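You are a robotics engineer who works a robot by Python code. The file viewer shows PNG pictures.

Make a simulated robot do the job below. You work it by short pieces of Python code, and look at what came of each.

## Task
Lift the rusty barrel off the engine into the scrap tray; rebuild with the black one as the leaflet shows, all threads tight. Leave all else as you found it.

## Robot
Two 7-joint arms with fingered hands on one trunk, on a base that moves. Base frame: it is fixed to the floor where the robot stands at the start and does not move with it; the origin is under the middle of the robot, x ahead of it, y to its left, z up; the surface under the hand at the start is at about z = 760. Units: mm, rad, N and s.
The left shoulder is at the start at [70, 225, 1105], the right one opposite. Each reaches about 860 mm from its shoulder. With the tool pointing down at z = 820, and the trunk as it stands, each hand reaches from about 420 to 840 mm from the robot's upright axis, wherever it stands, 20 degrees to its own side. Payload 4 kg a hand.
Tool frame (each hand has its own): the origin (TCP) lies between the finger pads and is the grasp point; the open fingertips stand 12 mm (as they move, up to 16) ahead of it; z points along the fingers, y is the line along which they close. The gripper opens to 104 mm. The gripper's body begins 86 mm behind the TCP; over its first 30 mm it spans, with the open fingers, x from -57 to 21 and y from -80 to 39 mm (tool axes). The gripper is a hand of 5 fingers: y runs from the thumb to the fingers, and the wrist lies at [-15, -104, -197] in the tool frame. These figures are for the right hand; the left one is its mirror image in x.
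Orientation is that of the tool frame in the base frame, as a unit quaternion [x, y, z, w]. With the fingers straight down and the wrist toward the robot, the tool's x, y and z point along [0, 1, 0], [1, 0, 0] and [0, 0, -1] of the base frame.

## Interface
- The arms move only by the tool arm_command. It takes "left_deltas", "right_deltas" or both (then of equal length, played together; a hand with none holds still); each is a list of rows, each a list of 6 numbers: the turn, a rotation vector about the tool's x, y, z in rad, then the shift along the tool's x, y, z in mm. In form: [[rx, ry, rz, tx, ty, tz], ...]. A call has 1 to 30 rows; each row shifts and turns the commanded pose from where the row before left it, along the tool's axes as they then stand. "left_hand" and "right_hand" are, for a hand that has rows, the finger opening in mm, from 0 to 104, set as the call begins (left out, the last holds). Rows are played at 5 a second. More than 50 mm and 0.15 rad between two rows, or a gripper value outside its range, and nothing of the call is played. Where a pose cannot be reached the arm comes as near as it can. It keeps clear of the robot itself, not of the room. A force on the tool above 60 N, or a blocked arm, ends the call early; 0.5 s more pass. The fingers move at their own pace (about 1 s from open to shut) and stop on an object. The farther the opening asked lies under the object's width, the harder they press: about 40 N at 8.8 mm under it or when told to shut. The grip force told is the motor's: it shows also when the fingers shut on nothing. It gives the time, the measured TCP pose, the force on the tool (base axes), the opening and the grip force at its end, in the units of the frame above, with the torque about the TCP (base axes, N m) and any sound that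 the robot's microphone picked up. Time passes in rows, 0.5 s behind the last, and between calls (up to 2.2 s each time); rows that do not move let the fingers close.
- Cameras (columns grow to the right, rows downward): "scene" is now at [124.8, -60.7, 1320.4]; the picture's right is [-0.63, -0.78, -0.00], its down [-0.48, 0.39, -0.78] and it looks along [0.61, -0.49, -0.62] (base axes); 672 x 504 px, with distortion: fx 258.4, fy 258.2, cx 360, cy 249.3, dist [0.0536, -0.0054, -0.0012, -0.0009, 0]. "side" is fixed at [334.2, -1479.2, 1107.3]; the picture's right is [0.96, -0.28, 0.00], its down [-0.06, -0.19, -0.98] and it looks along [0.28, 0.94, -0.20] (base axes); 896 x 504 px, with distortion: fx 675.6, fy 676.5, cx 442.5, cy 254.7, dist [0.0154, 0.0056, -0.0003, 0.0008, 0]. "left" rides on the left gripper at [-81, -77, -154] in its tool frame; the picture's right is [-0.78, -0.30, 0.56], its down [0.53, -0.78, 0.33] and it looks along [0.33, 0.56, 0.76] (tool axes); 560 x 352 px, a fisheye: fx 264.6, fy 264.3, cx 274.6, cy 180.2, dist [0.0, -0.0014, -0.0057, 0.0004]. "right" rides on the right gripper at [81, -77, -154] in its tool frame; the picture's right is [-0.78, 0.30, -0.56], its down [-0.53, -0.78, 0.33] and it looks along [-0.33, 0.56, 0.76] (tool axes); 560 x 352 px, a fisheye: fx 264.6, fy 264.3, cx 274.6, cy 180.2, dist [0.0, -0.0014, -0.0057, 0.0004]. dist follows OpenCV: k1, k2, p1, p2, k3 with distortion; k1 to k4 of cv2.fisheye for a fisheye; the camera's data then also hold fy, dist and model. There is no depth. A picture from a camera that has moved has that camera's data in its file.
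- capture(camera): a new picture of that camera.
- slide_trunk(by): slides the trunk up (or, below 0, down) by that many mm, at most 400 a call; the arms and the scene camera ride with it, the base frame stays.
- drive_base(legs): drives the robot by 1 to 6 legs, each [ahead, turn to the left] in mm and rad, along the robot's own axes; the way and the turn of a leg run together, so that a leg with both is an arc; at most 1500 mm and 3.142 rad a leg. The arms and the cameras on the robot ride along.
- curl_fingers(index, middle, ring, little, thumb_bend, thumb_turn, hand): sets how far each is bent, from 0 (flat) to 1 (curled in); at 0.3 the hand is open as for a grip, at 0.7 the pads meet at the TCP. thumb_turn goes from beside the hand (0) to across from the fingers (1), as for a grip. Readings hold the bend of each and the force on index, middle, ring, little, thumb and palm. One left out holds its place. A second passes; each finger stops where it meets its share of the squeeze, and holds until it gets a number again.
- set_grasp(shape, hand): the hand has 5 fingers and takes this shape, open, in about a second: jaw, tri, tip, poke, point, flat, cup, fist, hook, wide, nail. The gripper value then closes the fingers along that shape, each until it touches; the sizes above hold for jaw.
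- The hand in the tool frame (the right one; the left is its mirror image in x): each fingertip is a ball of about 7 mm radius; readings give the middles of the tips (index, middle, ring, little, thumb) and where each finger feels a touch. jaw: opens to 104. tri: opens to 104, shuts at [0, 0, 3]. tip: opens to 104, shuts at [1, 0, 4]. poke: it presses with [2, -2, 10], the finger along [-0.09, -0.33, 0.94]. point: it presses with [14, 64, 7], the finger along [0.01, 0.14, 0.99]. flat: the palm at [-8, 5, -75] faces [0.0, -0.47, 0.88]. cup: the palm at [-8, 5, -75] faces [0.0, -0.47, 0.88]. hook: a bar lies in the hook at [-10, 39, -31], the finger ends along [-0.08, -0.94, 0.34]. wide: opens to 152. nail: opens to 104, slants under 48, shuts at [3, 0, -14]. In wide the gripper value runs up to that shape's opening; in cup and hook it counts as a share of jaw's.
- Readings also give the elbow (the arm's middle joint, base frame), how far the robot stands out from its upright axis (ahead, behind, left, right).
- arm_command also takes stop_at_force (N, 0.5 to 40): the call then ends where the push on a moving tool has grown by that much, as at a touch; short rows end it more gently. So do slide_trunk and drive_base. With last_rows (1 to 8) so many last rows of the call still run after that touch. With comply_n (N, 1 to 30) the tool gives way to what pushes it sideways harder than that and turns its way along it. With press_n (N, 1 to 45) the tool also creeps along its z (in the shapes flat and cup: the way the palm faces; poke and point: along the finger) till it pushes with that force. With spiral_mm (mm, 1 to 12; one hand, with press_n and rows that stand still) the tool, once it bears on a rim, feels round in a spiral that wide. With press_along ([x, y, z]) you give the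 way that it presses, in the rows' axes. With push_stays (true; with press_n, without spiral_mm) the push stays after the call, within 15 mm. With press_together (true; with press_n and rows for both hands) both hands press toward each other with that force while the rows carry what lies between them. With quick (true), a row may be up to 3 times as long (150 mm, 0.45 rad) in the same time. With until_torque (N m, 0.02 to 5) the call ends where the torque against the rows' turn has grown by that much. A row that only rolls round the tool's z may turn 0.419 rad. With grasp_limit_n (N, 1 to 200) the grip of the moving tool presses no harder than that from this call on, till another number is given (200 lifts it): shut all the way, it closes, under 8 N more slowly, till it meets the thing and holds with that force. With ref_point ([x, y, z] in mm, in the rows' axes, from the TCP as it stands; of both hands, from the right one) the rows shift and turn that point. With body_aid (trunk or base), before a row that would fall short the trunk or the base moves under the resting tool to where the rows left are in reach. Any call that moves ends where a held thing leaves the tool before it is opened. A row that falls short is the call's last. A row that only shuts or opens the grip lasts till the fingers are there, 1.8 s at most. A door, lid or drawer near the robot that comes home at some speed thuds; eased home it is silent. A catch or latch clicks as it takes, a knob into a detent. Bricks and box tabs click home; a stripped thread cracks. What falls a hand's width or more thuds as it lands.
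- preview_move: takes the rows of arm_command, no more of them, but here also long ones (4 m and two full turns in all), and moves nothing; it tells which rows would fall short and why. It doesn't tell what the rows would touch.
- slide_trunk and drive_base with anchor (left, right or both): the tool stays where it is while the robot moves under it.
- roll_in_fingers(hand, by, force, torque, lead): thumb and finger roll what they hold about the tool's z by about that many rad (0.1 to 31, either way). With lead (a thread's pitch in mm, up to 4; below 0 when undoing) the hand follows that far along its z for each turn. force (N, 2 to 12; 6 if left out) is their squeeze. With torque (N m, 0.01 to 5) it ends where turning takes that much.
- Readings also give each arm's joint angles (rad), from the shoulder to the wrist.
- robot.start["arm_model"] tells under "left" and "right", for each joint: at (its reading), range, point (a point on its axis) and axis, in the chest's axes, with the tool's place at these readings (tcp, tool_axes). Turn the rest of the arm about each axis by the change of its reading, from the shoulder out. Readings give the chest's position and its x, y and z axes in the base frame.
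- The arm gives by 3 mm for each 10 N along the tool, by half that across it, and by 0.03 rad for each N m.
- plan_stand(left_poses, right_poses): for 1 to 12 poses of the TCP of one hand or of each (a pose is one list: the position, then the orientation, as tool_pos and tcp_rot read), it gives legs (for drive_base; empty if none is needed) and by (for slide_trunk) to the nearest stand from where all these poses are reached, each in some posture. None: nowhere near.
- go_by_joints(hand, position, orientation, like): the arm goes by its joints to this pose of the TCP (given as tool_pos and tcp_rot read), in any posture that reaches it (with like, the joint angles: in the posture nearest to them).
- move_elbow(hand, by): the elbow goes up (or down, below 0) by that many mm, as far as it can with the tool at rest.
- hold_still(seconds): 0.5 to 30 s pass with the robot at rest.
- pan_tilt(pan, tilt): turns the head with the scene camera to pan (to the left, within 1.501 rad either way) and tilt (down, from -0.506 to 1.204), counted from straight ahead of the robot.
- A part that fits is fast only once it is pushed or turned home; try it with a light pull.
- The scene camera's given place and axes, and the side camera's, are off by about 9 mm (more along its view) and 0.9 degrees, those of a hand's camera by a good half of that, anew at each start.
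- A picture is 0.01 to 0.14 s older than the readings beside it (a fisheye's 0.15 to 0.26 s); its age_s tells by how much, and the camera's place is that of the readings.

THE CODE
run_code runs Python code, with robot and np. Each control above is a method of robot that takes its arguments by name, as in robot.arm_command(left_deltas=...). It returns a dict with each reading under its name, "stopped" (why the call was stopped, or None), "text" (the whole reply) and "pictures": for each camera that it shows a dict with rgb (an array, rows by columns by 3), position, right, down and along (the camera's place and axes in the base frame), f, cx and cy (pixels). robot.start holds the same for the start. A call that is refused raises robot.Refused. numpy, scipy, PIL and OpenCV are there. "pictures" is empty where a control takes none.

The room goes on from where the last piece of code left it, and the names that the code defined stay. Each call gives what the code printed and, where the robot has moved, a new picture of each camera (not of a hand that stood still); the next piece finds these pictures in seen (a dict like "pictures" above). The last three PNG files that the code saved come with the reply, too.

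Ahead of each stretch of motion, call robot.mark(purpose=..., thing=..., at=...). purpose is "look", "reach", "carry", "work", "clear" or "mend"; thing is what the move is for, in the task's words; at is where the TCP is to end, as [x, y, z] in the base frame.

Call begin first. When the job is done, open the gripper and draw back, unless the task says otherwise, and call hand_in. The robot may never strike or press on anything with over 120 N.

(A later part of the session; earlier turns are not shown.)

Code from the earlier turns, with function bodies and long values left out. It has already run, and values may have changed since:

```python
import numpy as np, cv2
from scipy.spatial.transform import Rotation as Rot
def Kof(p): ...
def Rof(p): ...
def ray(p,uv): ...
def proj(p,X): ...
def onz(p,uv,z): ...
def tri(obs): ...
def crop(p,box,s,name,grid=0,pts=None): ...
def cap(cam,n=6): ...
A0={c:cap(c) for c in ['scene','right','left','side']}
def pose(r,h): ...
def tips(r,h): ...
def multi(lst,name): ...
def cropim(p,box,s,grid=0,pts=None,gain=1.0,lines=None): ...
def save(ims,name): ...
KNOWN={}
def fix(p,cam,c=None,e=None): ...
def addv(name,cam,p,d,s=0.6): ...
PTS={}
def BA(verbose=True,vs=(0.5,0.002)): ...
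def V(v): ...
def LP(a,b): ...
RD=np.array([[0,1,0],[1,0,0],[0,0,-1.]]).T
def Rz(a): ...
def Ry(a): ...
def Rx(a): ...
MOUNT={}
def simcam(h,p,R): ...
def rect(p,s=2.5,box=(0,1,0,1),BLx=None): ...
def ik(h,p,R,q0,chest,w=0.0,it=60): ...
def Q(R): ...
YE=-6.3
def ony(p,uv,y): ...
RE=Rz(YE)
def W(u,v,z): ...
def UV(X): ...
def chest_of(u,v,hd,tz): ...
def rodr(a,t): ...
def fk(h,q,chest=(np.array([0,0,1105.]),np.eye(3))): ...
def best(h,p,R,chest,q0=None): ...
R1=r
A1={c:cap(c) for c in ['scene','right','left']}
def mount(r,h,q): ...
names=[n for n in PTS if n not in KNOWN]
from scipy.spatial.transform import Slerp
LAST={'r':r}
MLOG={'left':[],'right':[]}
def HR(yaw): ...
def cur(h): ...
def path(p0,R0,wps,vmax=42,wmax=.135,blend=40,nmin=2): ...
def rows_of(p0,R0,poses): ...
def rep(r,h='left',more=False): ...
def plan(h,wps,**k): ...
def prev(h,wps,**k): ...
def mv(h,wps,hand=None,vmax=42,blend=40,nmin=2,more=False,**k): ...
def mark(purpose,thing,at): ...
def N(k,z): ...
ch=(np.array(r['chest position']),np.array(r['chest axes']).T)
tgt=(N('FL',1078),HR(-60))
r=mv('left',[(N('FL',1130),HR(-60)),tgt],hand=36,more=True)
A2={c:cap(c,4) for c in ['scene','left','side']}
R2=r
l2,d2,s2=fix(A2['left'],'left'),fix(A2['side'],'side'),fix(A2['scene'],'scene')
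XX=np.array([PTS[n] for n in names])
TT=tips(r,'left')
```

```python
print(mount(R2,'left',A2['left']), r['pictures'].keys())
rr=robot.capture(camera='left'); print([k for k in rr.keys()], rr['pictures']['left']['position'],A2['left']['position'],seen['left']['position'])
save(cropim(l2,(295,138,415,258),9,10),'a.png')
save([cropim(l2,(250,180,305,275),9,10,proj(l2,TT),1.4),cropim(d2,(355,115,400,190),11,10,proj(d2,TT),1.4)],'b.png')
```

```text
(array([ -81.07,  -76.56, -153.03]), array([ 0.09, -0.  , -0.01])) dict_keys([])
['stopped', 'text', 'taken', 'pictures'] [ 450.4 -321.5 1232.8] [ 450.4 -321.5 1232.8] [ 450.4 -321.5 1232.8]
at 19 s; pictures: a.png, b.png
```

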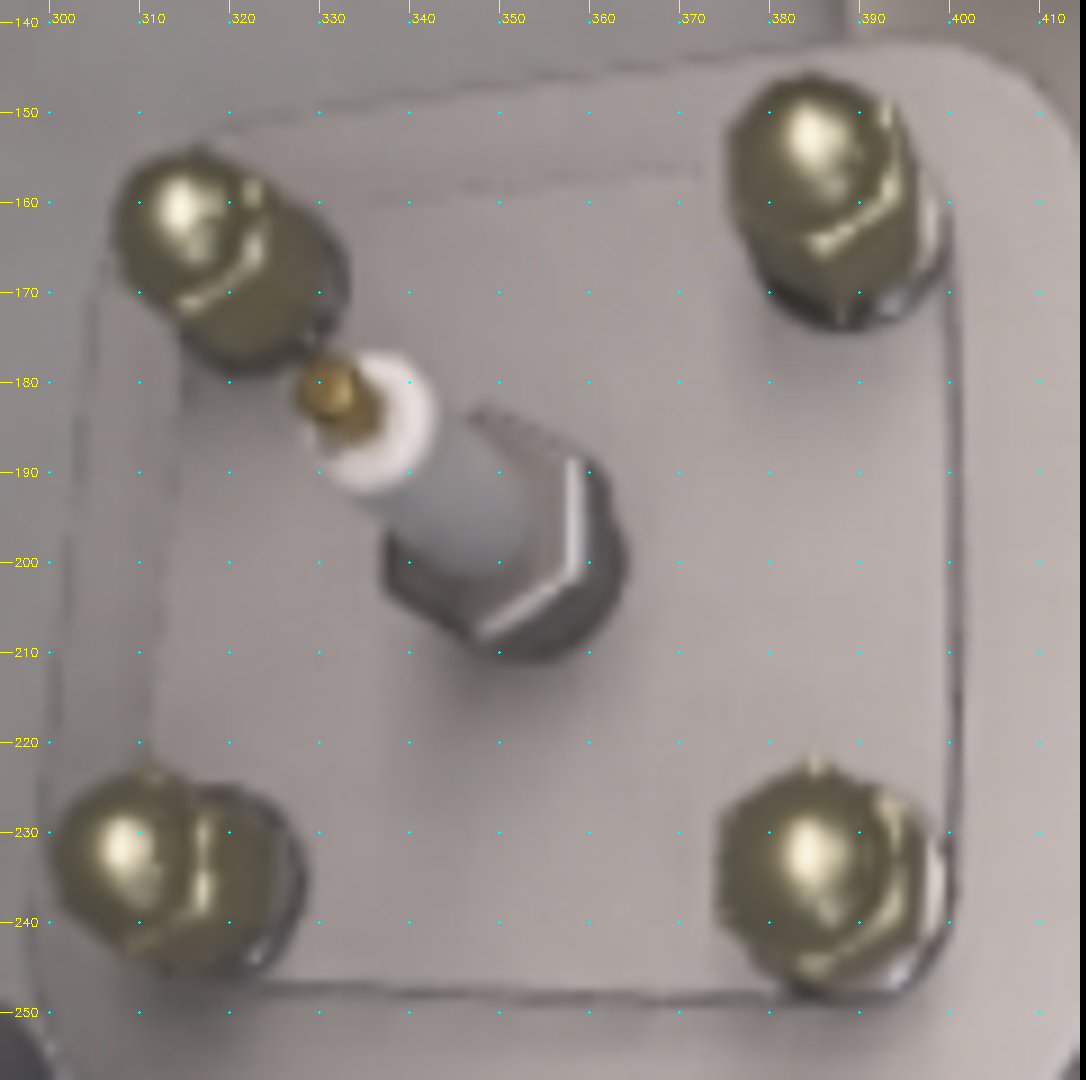

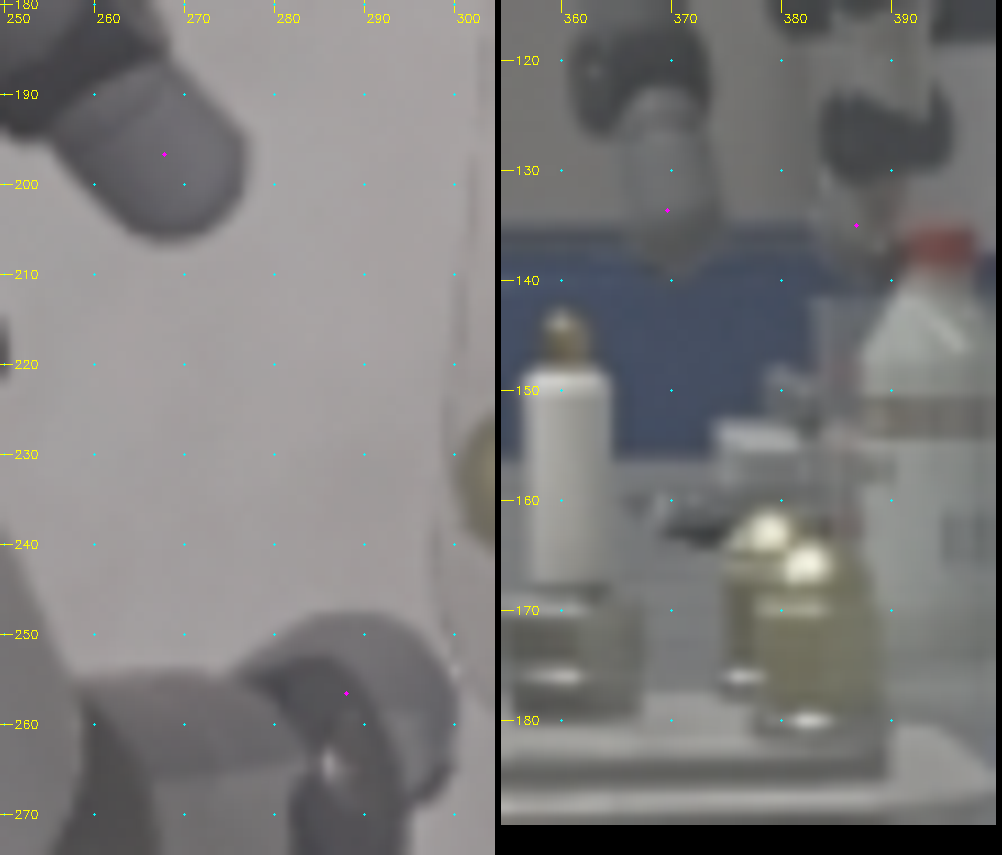

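```python
MLOG['left'].append(mount(R2,'left',A2['left'])[0])
addv('lf2','left',A2['left'],dict(FL=(309.3,233.3),FR=(315.7,163),NR=(384.5,155.5),NL=(384.5,234),tip=(330.7,180.8),sFL=(349.7,285.4),sNL=(430.3,289.3),sNR=(431.6,181.7),La0=(267.8,197.2),La4=(289.3,258.3,1)))
addv('sd2','side',A2['side'],dict(La4=(369.8,134.5,1),La0=(387,135,1)))
KNOWN['La0']=(TT[0],np.ones(3)*.8); KNOWN['La4']=(TT[4],np.ones(3)*.8)
BA()
for k in('NL','FL','NR','FR','tip','sock'): print(k,UV(PTS[k]))
def circ(c,r,n=33,a0=0): t=np.radians(a0)+np.linspace(0,2*np.pi,n); return np.array(c)+np.c_[r*np.cos(t),r*np.sin(t),0*t]
def rsq(c,hu,hv,rc,yaw=None):
    yaw=YE if yaw is None else yaw; o=[]
    for i,(a,b) in enumerate([(1,1),(-1,1),(-1,-1),(1,-1)]):
        for t in np.radians(90*i+np.linspace(0,90,7)): o.append([a*(hu-rc)+rc*np.cos(t),b*(hv-rc)+rc*np.sin(t),0])
    o.append(o[0]); o=np.array(o); o=np.vstack([np.linspace(o[i],o[i+1],4,endpoint=False) for i in range(len(o)-1)]+[o[-1:]])
    return np.array(c)+o@Rz(yaw).T
EC=np.mean([PTS[k] for k in('NL','FL','NR','FR')],0); print(UV(EC))
def E(z): return np.r_[EC[:2],z]
L=[circ(N(k,1025.5),9.8,7,YE+30) for k in('NL','FL','NR','FR')]+[circ(N(k,1008),10.5) for k in('NL','FL','NR','FR')]+[rsq(E(1006),43,43,9),rsq(E(1000),58,58,18)]
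for v,box,s,nm in(('lf2',(290,135,430,275),8,'a.png'),('sd0',(318,135,410,275),8,'b.png'),('rt0',(150,15,285,150),8,'c.png')):
    q=V(v); save(cropim(q,box,s,10,None,1.2,[proj(q,l) for l in L]),nm)
```

```text
scene [ 3.85 -4.72  7.78] [0.72 0.57 0.39]
side [ 1.82 -3.26  7.36] [-0.03  0.09 -0.07]
left [-1.82  2.12  3.08] [-0.54  0.33  0.26]
right [ 3.94 -1.83  9.03] [-0.12 -0.13  0.13]
FL [ 555.89 -361.47 1026.41] [0.79 0.62 0.85]
FR [ 548.93 -427.27 1026.4 ] [0.78 0.68 0.83]
NL [ 490.58 -354.18 1026.47] [0.73 0.6  0.85]
NR [ 483.59 -419.66 1026.41] [0.74 0.67 0.84]
hFL [880.7  -34.82 848.96] [3.35 1.59 2.88]
hFR [892.47 -99.3  848.95] [3.24 1.43 2.88]
hNL [815.49 -45.57 848.95] [2.75 1.4  2.87]
hNR [ 827.05 -110.84  848.95] [2.79 1.3  2.87]
kFL [600.86 106.63 764.09] [1.78 1.59 1.92]
kFR [ 572.75 -149.57  764.33] [1.33 1.12 1.9 ]
kNL [551.98 111.23 764.  ] [1.67 1.57 1.92]
kNR [ 524.47 -144.65  763.84] [1.23 1.03 1.88]
lBL [ 321.47 -520.39  762.15] [1.59 1.98 4.3 ]
lBR [ 287.66 -946.15  759.72] [ 3.1  15.25 11.36]
lTL [ 469.03 -527.53 1025.65] [0.91 1.   1.05]
lb [ 511.68 -532.61  763.38] [1.28 1.25 1.9 ]
mFL [750.52  85.73 764.17] [2.1  1.68 1.92]
mFR [ 722.65 -161.89  764.45] [1.52 1.19 1.8 ]
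mNL [621.42  98.63 763.98] [1.85 1.59 1.93]
mNR [ 595.21 -147.78  764.16] [1.36 1.07 1.89]
sFL [ 600.53 -309.7   774.86] [1.18 1.02 1.59]
sFR [ 579.92 -488.37  774.79] [1.32 1.35 1.57]
sNL [ 461.12 -294.33  774.84] [0.98 0.87 1.58]
sNR [ 441.14 -472.78  774.86] [1.09 1.06 1.59]
sock [ 551.46 -123.38  785.4 ] [1.36 1.03 2.37]
tip [ 520.16 -391.   1062.41] [0.74 0.64 0.91]
cost 25.440495802563305 130
NL [ -33.93   32.9  1026.47]
FL [  31.79   32.81 1026.41]
NR [ -33.69  -32.96 1026.41]
FR [  32.09  -33.35 1026.4 ]
tip [  -0.48   -0.46 1062.41]
sock [  1.26 268.98 785.4 ]
[  -0.93   -0.15 1026.42]
at 19 s; pictures: a.png, b.png, c.png
```

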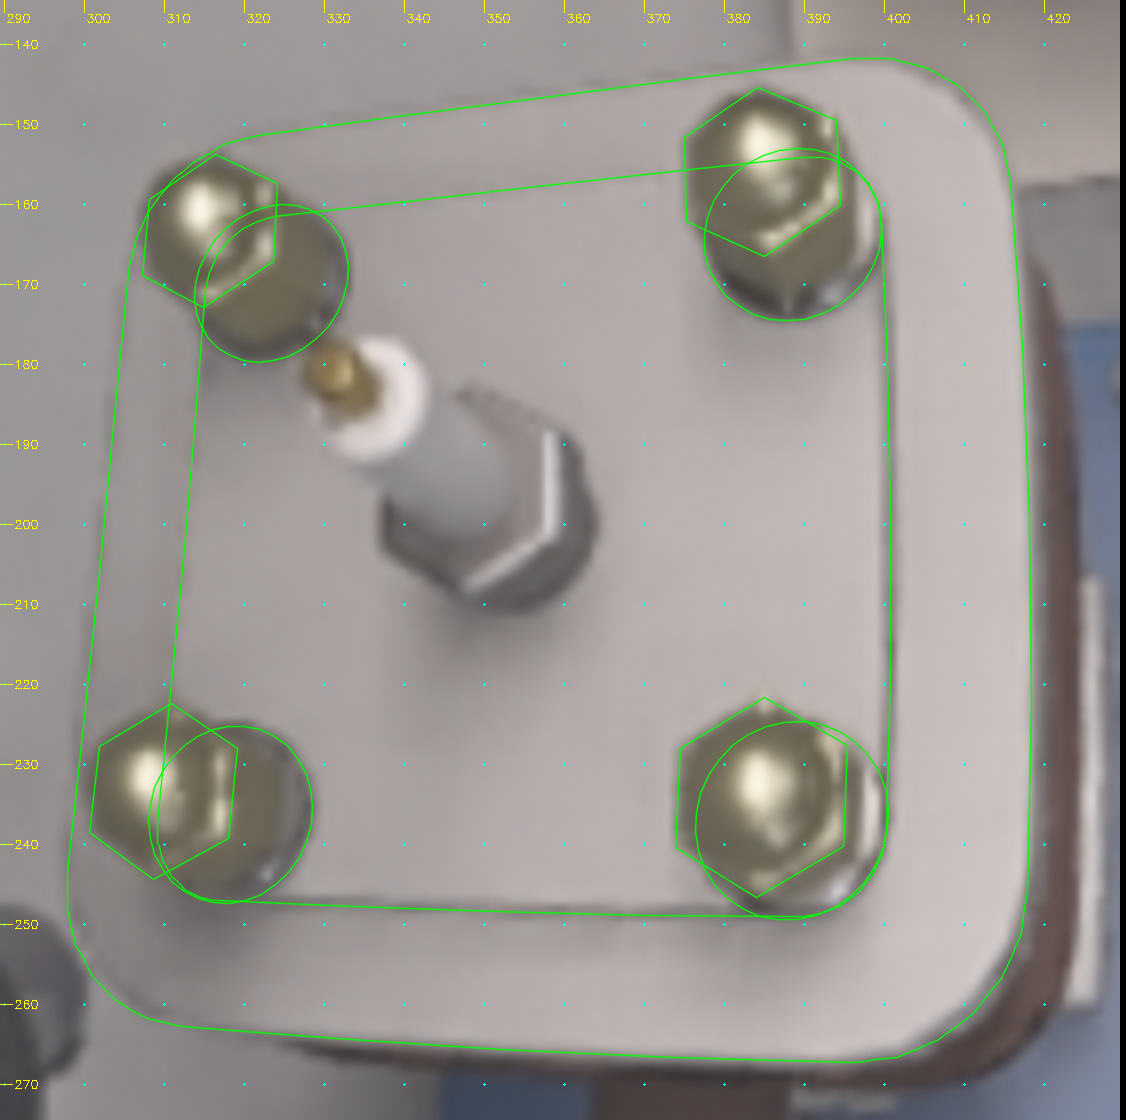

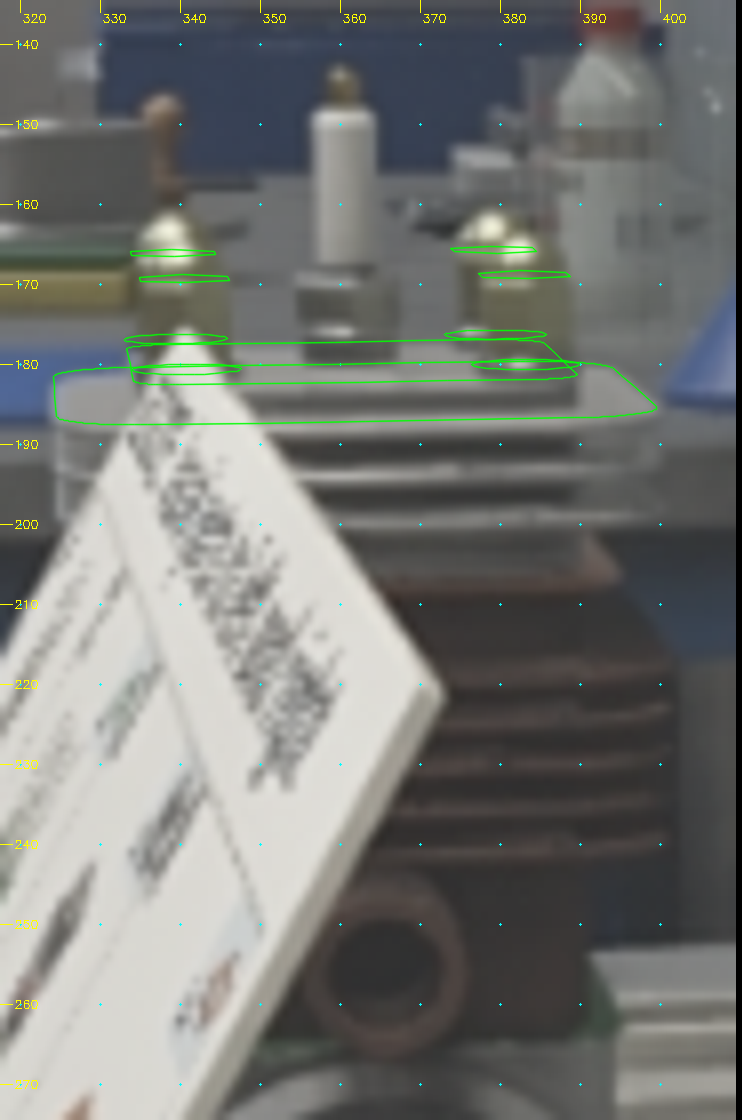

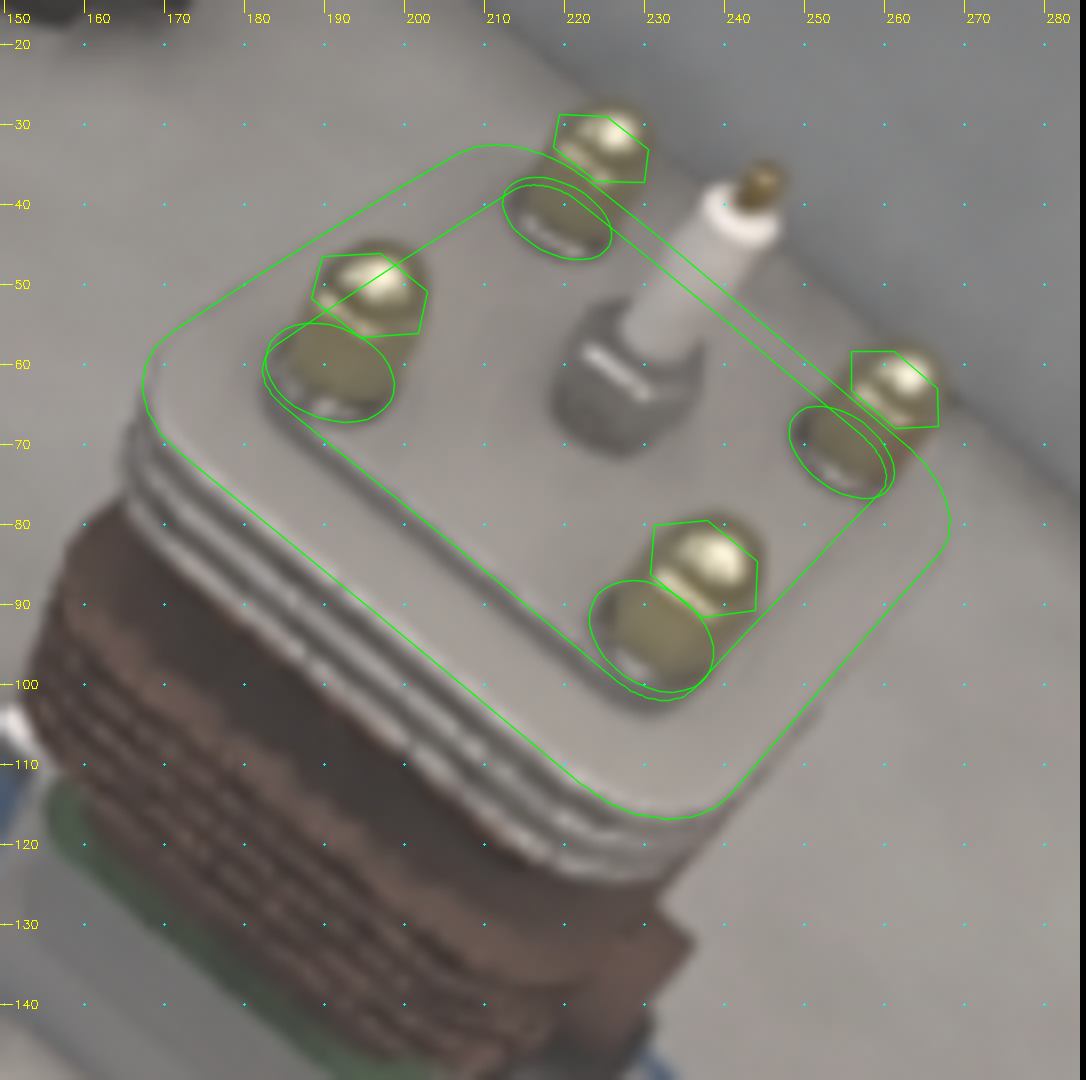

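```python
MP={'left':np.array([-81.2,-76.7,-153.2]),'right':np.array([80.6,-77.6,-153.2])}
def cur(h):
    p,R=pose(LAST['r'],h); q=robot.capture(camera=h)['pictures'][h]
    Rc=Rof(q).T@MOUNT[h][1]; Rm=Rot.from_matrix([R,Rc]).mean().as_matrix()
    pc=q['position']-Rm@MP[h]
    if np.linalg.norm(pc-p)>3: print('cam/tcp differ',pc-p); return pc,Rc
    return (p+pc)/2,Rm
NC={k:EC[:2]+(RE@[a*33,b*33,0])[:2] for k,(a,b) in dict(NL=(-1,1),FL=(1,1),NR=(-1,-1),FR=(1,-1)).items()}
def N(k,z): return np.r_[NC[k],z]
r=mv('left',[(N('FL',1021.5),HR(-60))],vmax=20,more=True)
print(UV(N('FL',1021.5)),UV(cur('left')[0]))
def look(h='left',pts=None,lines=None,name='a.png',box=None,s=6,n=3,side=True,sbox=(325,125,415,215)):
    q=fix(cap(h,n),h); box=box or ((235,180,355,280) if h=='left' else (195,180,315,280))
    ims=[cropim(q,box,s,10,None if pts is None else proj(q,pts),1.3,None if lines is None else [proj(q,l) for l in lines])]
    if side:
        d=fix(cap('side',n),'side'); ims.append(cropim(d,sbox,7,10,None if pts is None else proj(d,pts),1.3))
    save(ims,name); return q
q=look(pts=tips(r,'left')[[0,4]])
```

```text
t 20.1 left uvz [  33.45   31.56 1019.6 ] rpy [ -0.04  -0.11 -60.05] F [0.2 0.9 0. ] M [-0.01 -0.01 -0.01] gap 35.6 grip 0.1 stop: None
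    ["left joints allow a turn about the tool's z of: [3.316, -1.222]"]
    ff [0.0, 0.0, 0.0, 0.0, 0.0, 0.1] tips [0.2, 24.6, 4.0] [0.5, -25.4, 2.7] q [0.883, 0.442, -1.145, 1.984, 0.843, -1.251, 0.288] elbow [ -91.91  415.22 1133.7 ] chest z 1321.7
[  32.07   32.85 1021.5 ] [  33.12   31.96 1020.2 ]
at 20 s; pictures: scene, left, side, a.png
```

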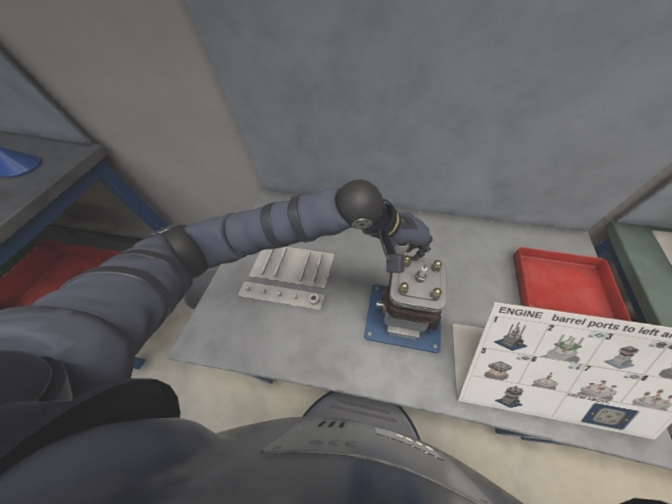

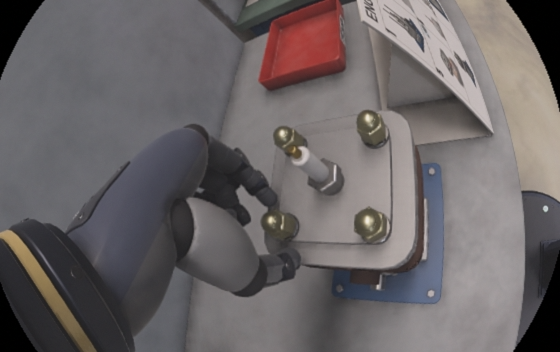

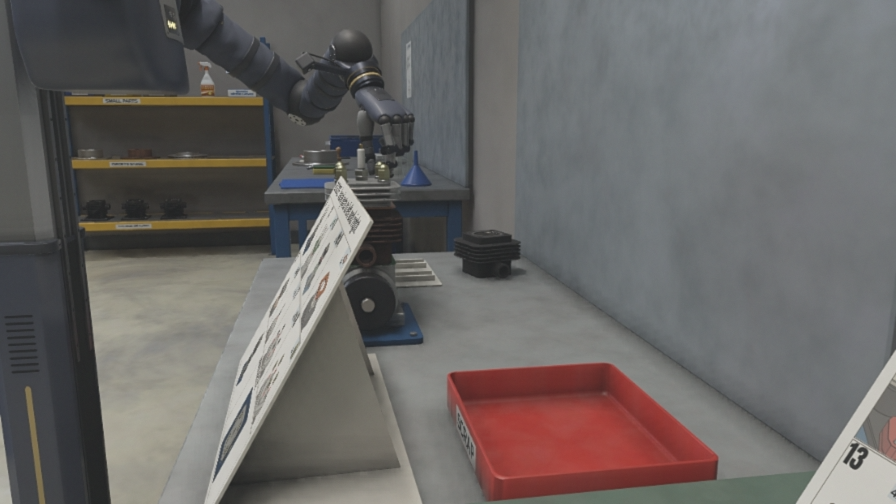

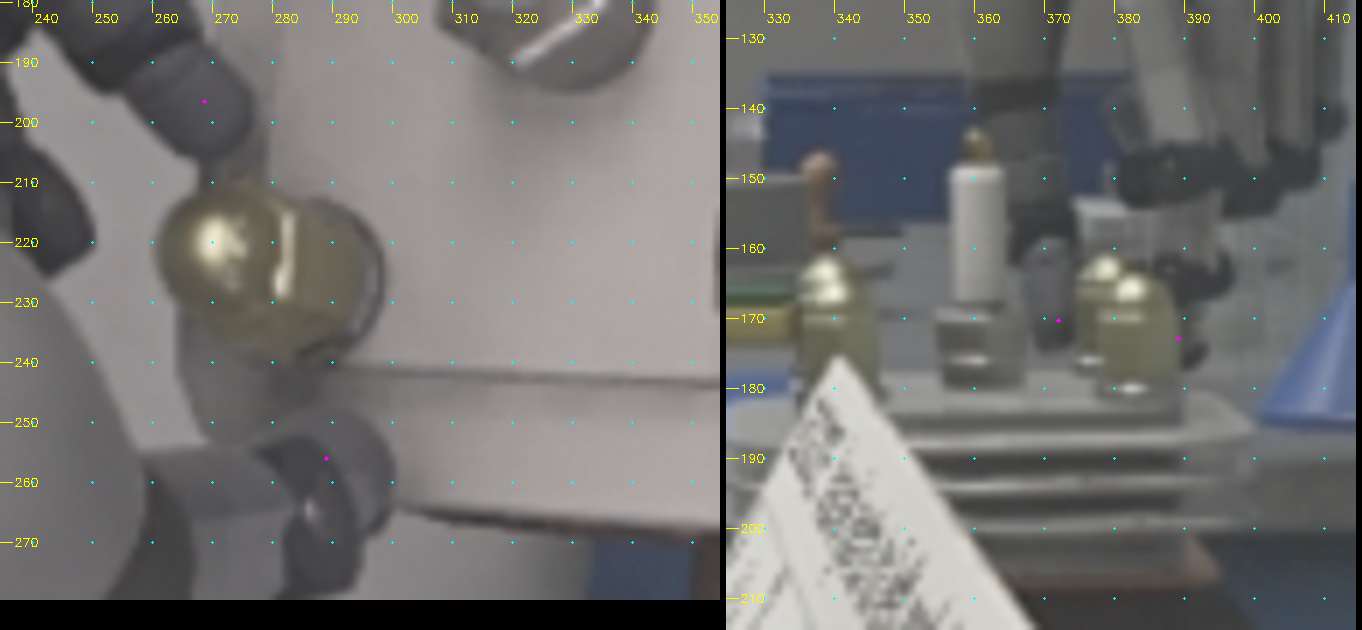

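```python
print(UV(onz(q,(272,221),1026.4)))
mark('work','far left cap nut',N('FL',1023))
r=rep(robot.roll_in_fingers(hand='left',by=-6.28,force=10,lead=-1.5),more=True)
q=look(pts=tips(r,'left')[[0,4]])
```

```text
[  32.05   31.47 1026.4 ]
t 61.6 left uvz [  32.67   31.27 1022.9 ] rpy [ -0.76  -0.47 -59.32] F [ 0.1  1.4 -0.7] M [-0.03  0.    0.  ] gap 19.3 grip 0.1 stop: None
    ['fingers rolled: -6.283', 'strokes: 4']
    ff [1.1, 0.0, 0.1, 0.0, 1.3, 0.1] tips [-0.4, 14.1, 3.2] [-0.2, -15.5, 2.5] q [1.011, 0.485, -1.283, 1.986, 0.894, -1.148, 0.391] elbow [ -77.48  431.2  1164.6 ] chest z 1321.3
at 62 s; pictures: scene, left, side, a.png
```

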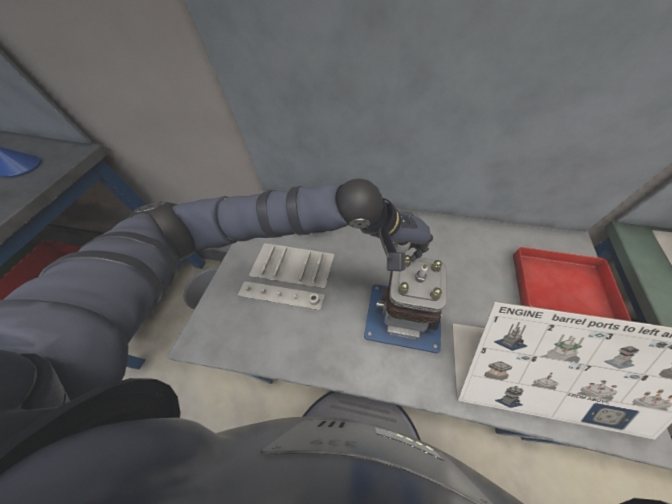

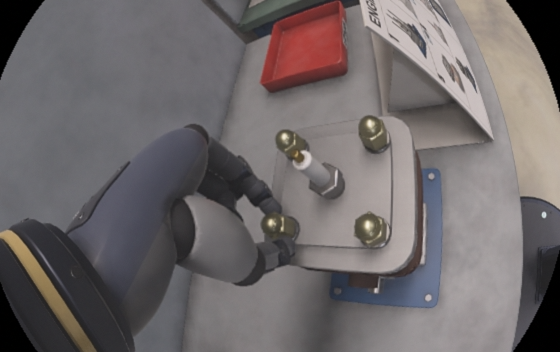

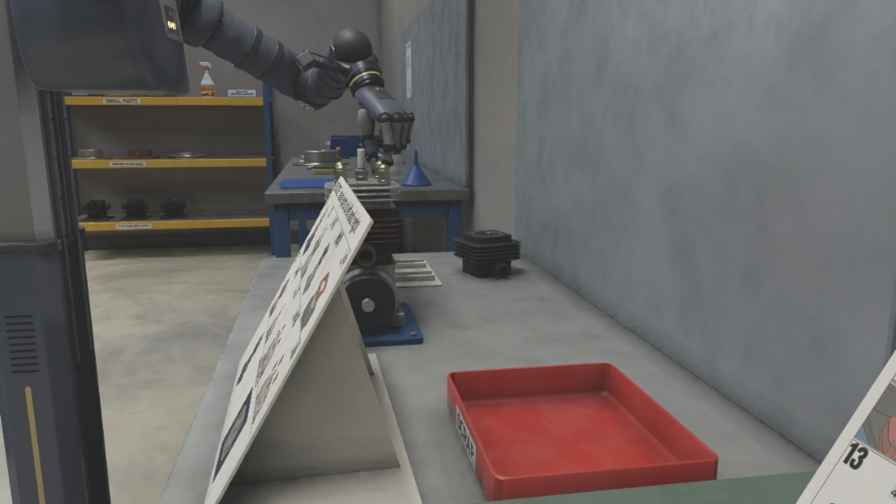

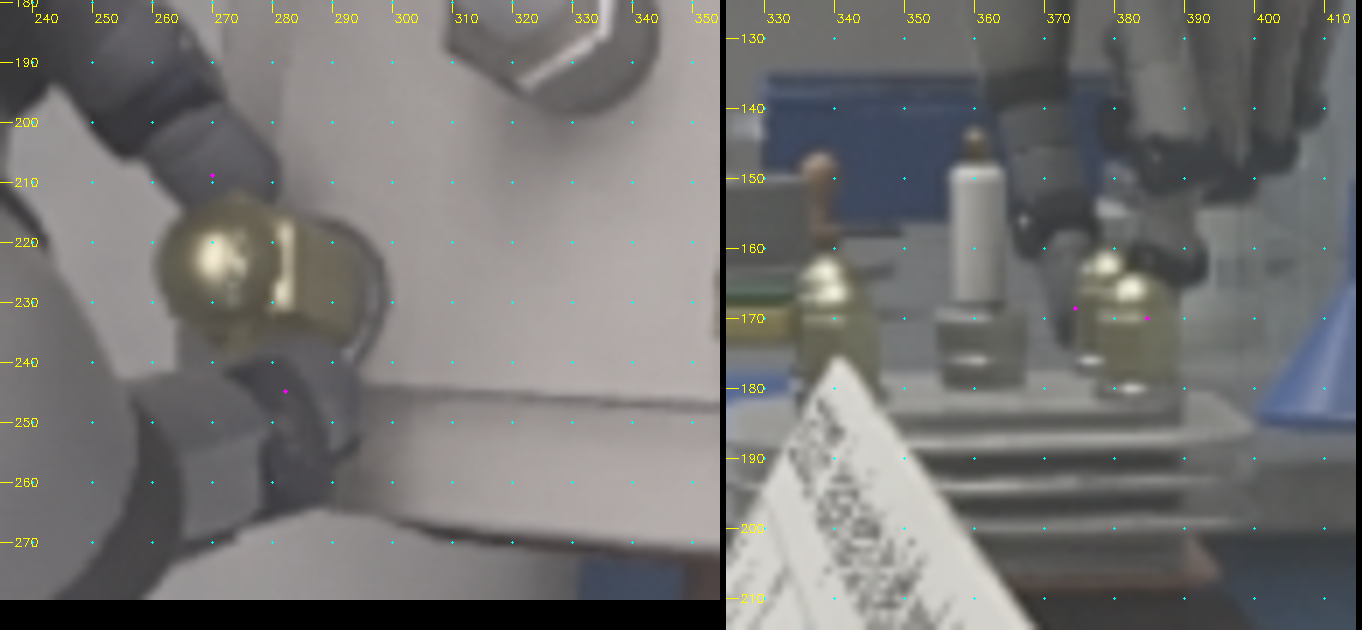

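```python
def blob(p,uv,r=3,thr=.6):
    g=p['rgb'].astype(float).mean(2); u,v=uv
    for _ in range(3):
        u0,v0=int(round(u)),int(round(v)); w=g[v0-r:v0+r+1,u0-r:u0+r+1]
        w=np.clip(w-(w.min()+thr*(w.max()-w.min())),0,None); Y,X=np.mgrid[v0-r:v0+r+1,u0-r:u0+r+1]
        u,v=(w*X).sum()/w.sum(),(w*Y).sum()/w.sum()
    return np.array([u,v])
d3=cap('side',8)
for p in(A0['side'],A2['side'],d3): print(blob(p,(378.8,162.7),2),blob(p,(382.4,165.8),2),blob(p,(338.6,163.3),1))
save([cropim(p,(368,152,395,186),16,10,None,1.3) for p in(A0['side'],d3)],'a.png')
save(cropim(q,(250,200,310,255),16,10,None,1.3),'b.png')
print(r['text'][-300:])
```

```text
[378.88 163.03] [382.15 165.7 ] [338.55 163.41]
[379.06 163.02] [382.18 165.67] [338.77 163.39]
[379.01 162.53] [382.22 165.64] [338.74 163.38]
up): [-817.0, 123.0]
robot x, y, heading: [122.7, -270.4, -0.122]
stands out: [508.0, 270.0, 430.0, 605.0]
chest position: [121.9, -274.7, 1321.3]
chest axes: [[0.9925, -0.122, -0.0001], [0.122, 0.9925, 0.0001], [0.0001, -0.0001, 1.0]]
head pan, tilt: [0.201, 0.998]
fingers rolled: -6.283
strokes: 4
at 62 s; pictures: a.png, b.png
```

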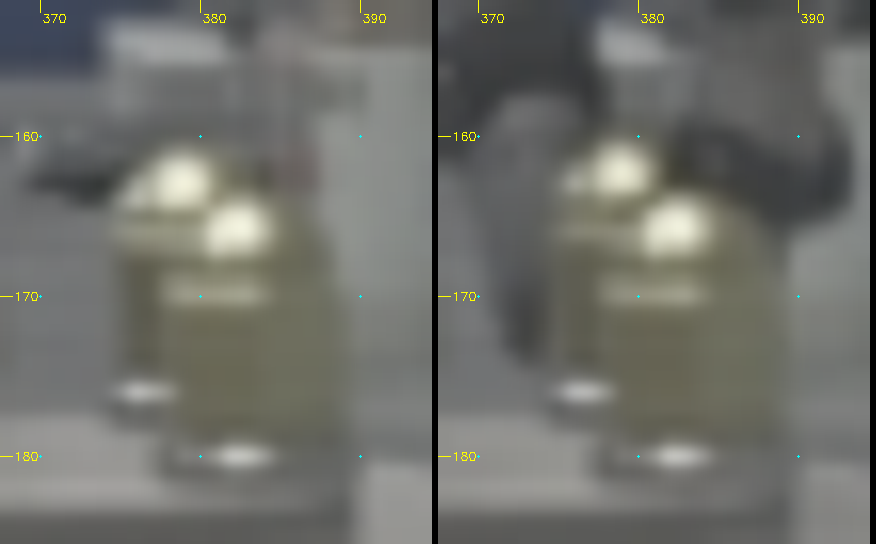

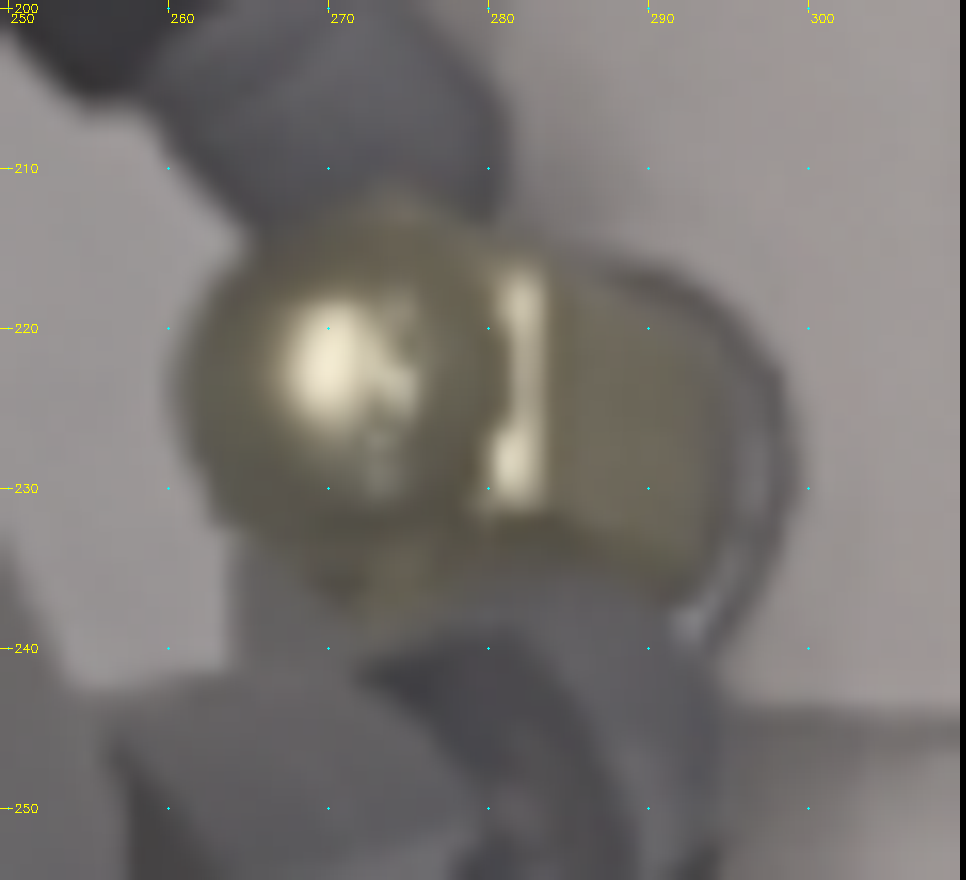

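```python
import time
t0=time.time()
r=rep(robot.roll_in_fingers(hand='left',by=-12.57,force=8,lead=-1.25),more=True); print(time.time()-t0)
print(UV(cur('left')[0]))
q=look(pts=tips(r,'left')[[0,4]])
d3=cap('side',8); print(blob(d3,(379,161),2),blob(d3,(382.4,165.8),2))
```

```text
t 128.6 left uvz [  32.51   31.86 1029.1 ] rpy [-1.38 -0.41 -6.61] F [-0.4  0.5  0.2] M [0.   0.01 0.  ] gap 25.3 grip 0.1 stop: None
    ['fingers rolled: -10.315', 'strokes: 6']
    ff [0.0, 0.0, 0.0, 0.1, 0.0, 0.0] tips [0.6, 19.4, 3.5] [0.7, -20.1, 3.0] q [0.84, 0.236, -1.213, 2.051, 0.295, -1.806, 1.236] elbow [ -90.06  352.85 1111.5 ] chest z 1323.9
106.21769070625305
[  32.94   31.53 1029.35]
[378.85 160.99] [382.2  165.66]
at 129 s; pictures: scene, left, side, a.png
```

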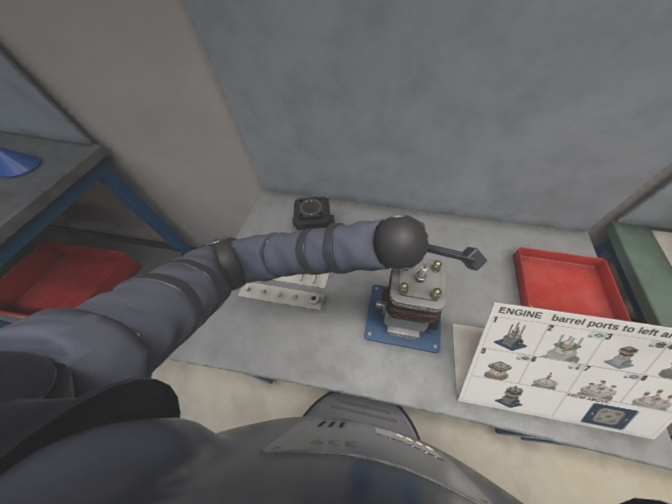

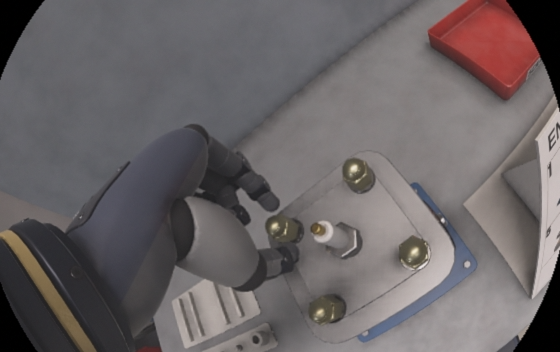

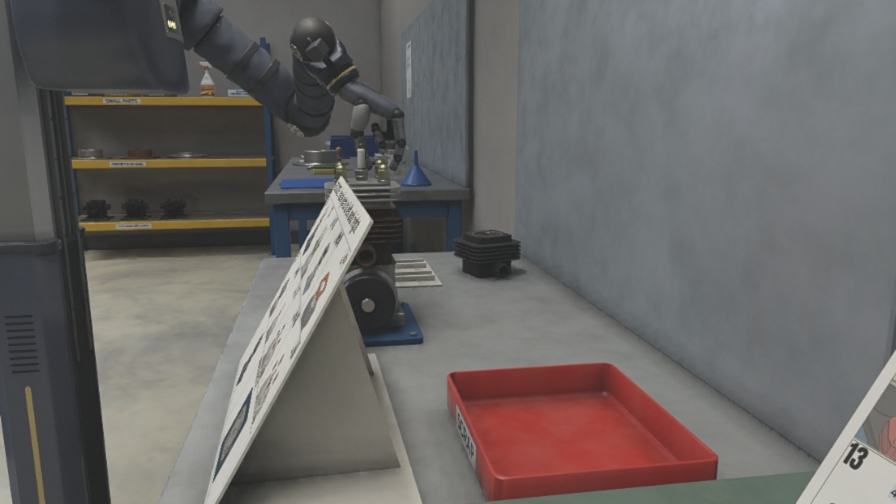

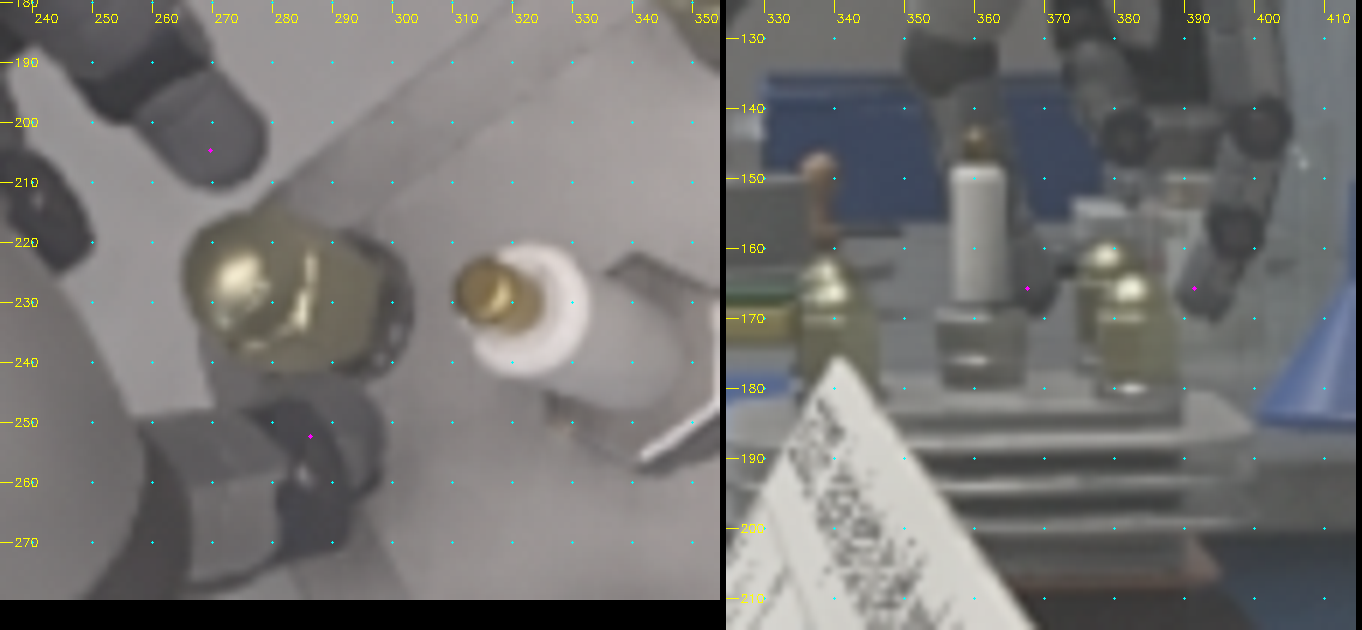

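```python
CMD={h:cur(h) for h in('left','right')}
def sync(h): CMD[h]=cur(h)
def send(h,poses,hand=None,quiet=False,more=False,**k):
    p0,R0=CMD[h]; rows=rows_of(p0,R0,poses); a={h+'_deltas':rows}
    if hand is not None: a[h+'_hand']=float(hand)
    r=robot.arm_command(**a,**k); LAST['r']=r
    if not quiet or r['stopped']: rep(r,h,more)
    if r['stopped'] or 'press_n' in k or 'comply_n' in k: sync(h)
    else: CMD[h]=(np.array(poses[-1][0],float),poses[-1][1])
    return r
def mv(h,wps,hand=None,vmax=42,wmax=.135,blend=40,nmin=2,pre=0,post=0,**k):
    p0,R0=CMD[h]; ps=[(p0,R0)]*pre+path(p0,R0,wps,vmax=vmax,wmax=wmax,blend=blend,nmin=nmin); ps+=[ps[-1]]*post
    assert len(ps)<=30,len(ps)
    return send(h,ps,hand,**k)
def prev(h,wps,**k):
    p0,R0=CMD[h]; rows=rows_of(p0,R0,path(p0,R0,wps,**k)); t=robot.preview_move(**{h+'_deltas':rows[:30]})['text']; print(len(rows),t.split('\nleft fingertips')[0].split('\nright fingertips')[0])
def yaw_of(R): return Rot.from_matrix(R@HR(0).T).as_euler('xyz',degrees=True)[2]
def err(h): return RE.T@(cur(h)[0]-CMD[h][0])
AX={'FL':W(32.7,31.6,0)[:2]}
mark('work','far left cap nut',np.r_[AX['FL'],1030])
zz=1021.0+3.4
try:
    r=mv('left',[(np.r_[AX['FL'],zz],HR(-105))],hand=26,wmax=.3,more=True)
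except robot.Refused as e:
    print(e)
    r=mv('left',[(np.r_[AX['FL'],zz],HR(-105))],hand=26,wmax=.3,more=True,quick=True)
print(err('left'))
q=look(pts=tips(r,'left')[[0,4]])
```

```text
t 130.6 left uvz [  31.59   31.05 1025.2 ] rpy [  -0.11   -0.12 -105.15] F [ 0.3  0.5 -0.8] M [ 0.    0.02 -0.01] gap 25.3 grip 0.0 stop: None
    ["left joints allow a turn about the tool's z of: [2.618, -3.142]"]
    ff [0.1, 0.1, 0.0, 0.0, 0.1, 0.0] tips [0.6, 19.4, 3.5] [0.7, -20.1, 3.0] q [1.07, 0.408, -1.236, 1.691, 1.531, -1.22, -0.695] elbow [ -58.12  407.18 1178.5 ] chest z 1324.0
[-0.95 -0.19  1.09]
at 131 s; pictures: scene, left, side, a.png
```

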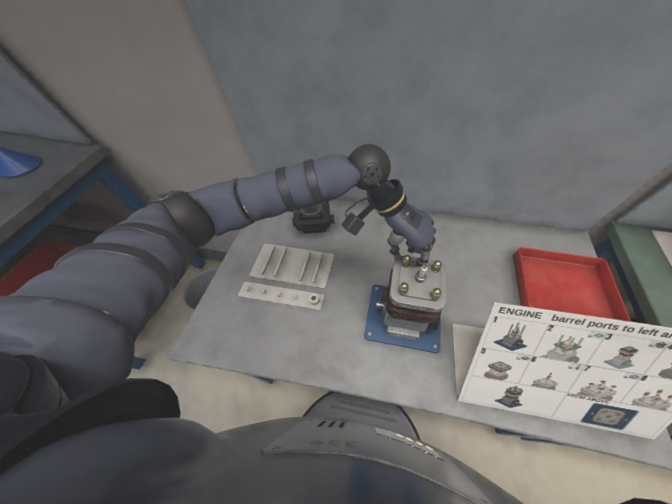

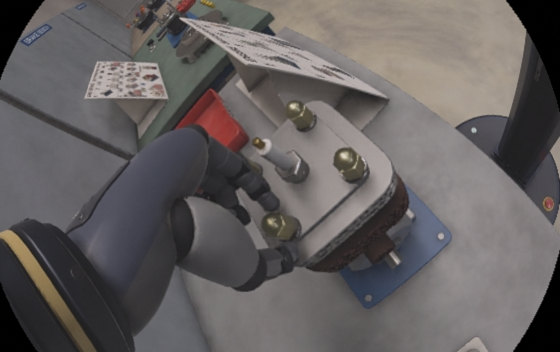

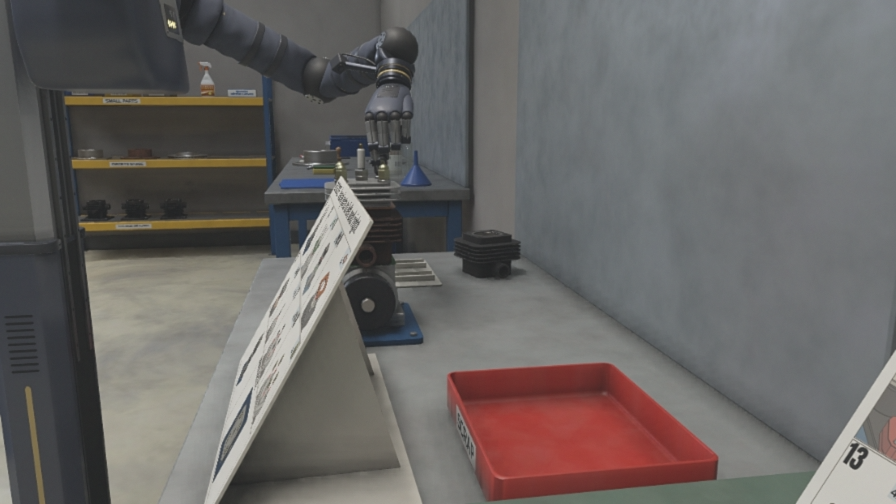

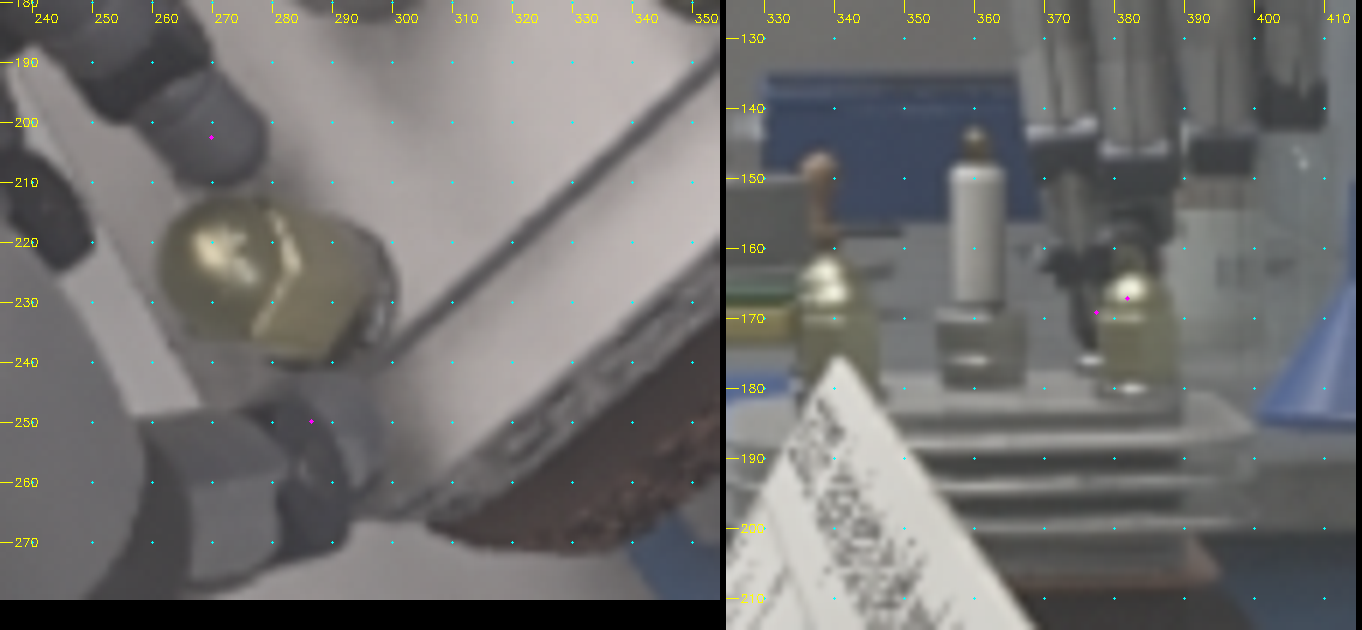

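```python
PITCH=1.25
def turn(h,c,z0,z1,y0,y1,hand,wmax=.33,pre=1,**k):
    n=2
    while True:
        w=np.minimum(np.minimum(np.arange(1,n+1)/1.6,np.arange(n,0,-1)/1.8),1.)
        if np.radians(abs(y1-y0))*w.max()/w.sum()<=wmax: break
        n+=1
    s=np.cumsum(w)/w.sum(); p0=CMD[h][0]
    ps=[CMD[h]]*pre+[(np.r_[p0[:2]+(c-p0[:2])*t,z0+(z1-z0)*t],HR(y0+(y1-y0)*t)) for t in s]
    return send(h,ps,hand,**k)
r=turn('left',AX['FL'],zz,zz+PITCH*100/360+1.2,-105,-5,0,grasp_limit_n=12,more=True)
print(err('left'))
q=look(pts=tips(r,'left')[[0,4]])
```

```text
t 133.2 left uvz [  31.77   31.27 1025.6 ] rpy [-0.08  0.08 -4.73] F [ 0.9  0.  -0.1] M [ 0.01 -0.03  0.  ] gap 13.5 grip 11.5 stop: None
    ["left joints allow a turn about the tool's z of: [4.363, -1.396]"]
    ff [10.8, 0.0, 0.1, 0.0, 9.8, 0.0] tips [-1.4, 12.9, 4.3] [-0.3, -14.5, 2.0] q [0.859, 0.223, -1.243, 2.032, 0.297, -1.834, 1.276] elbow [ -88.04  346.43 1115.9 ] chest z 1324.1
[-0.55 -0.19 -0.32]
at 133 s; pictures: scene, left, side, a.png
```

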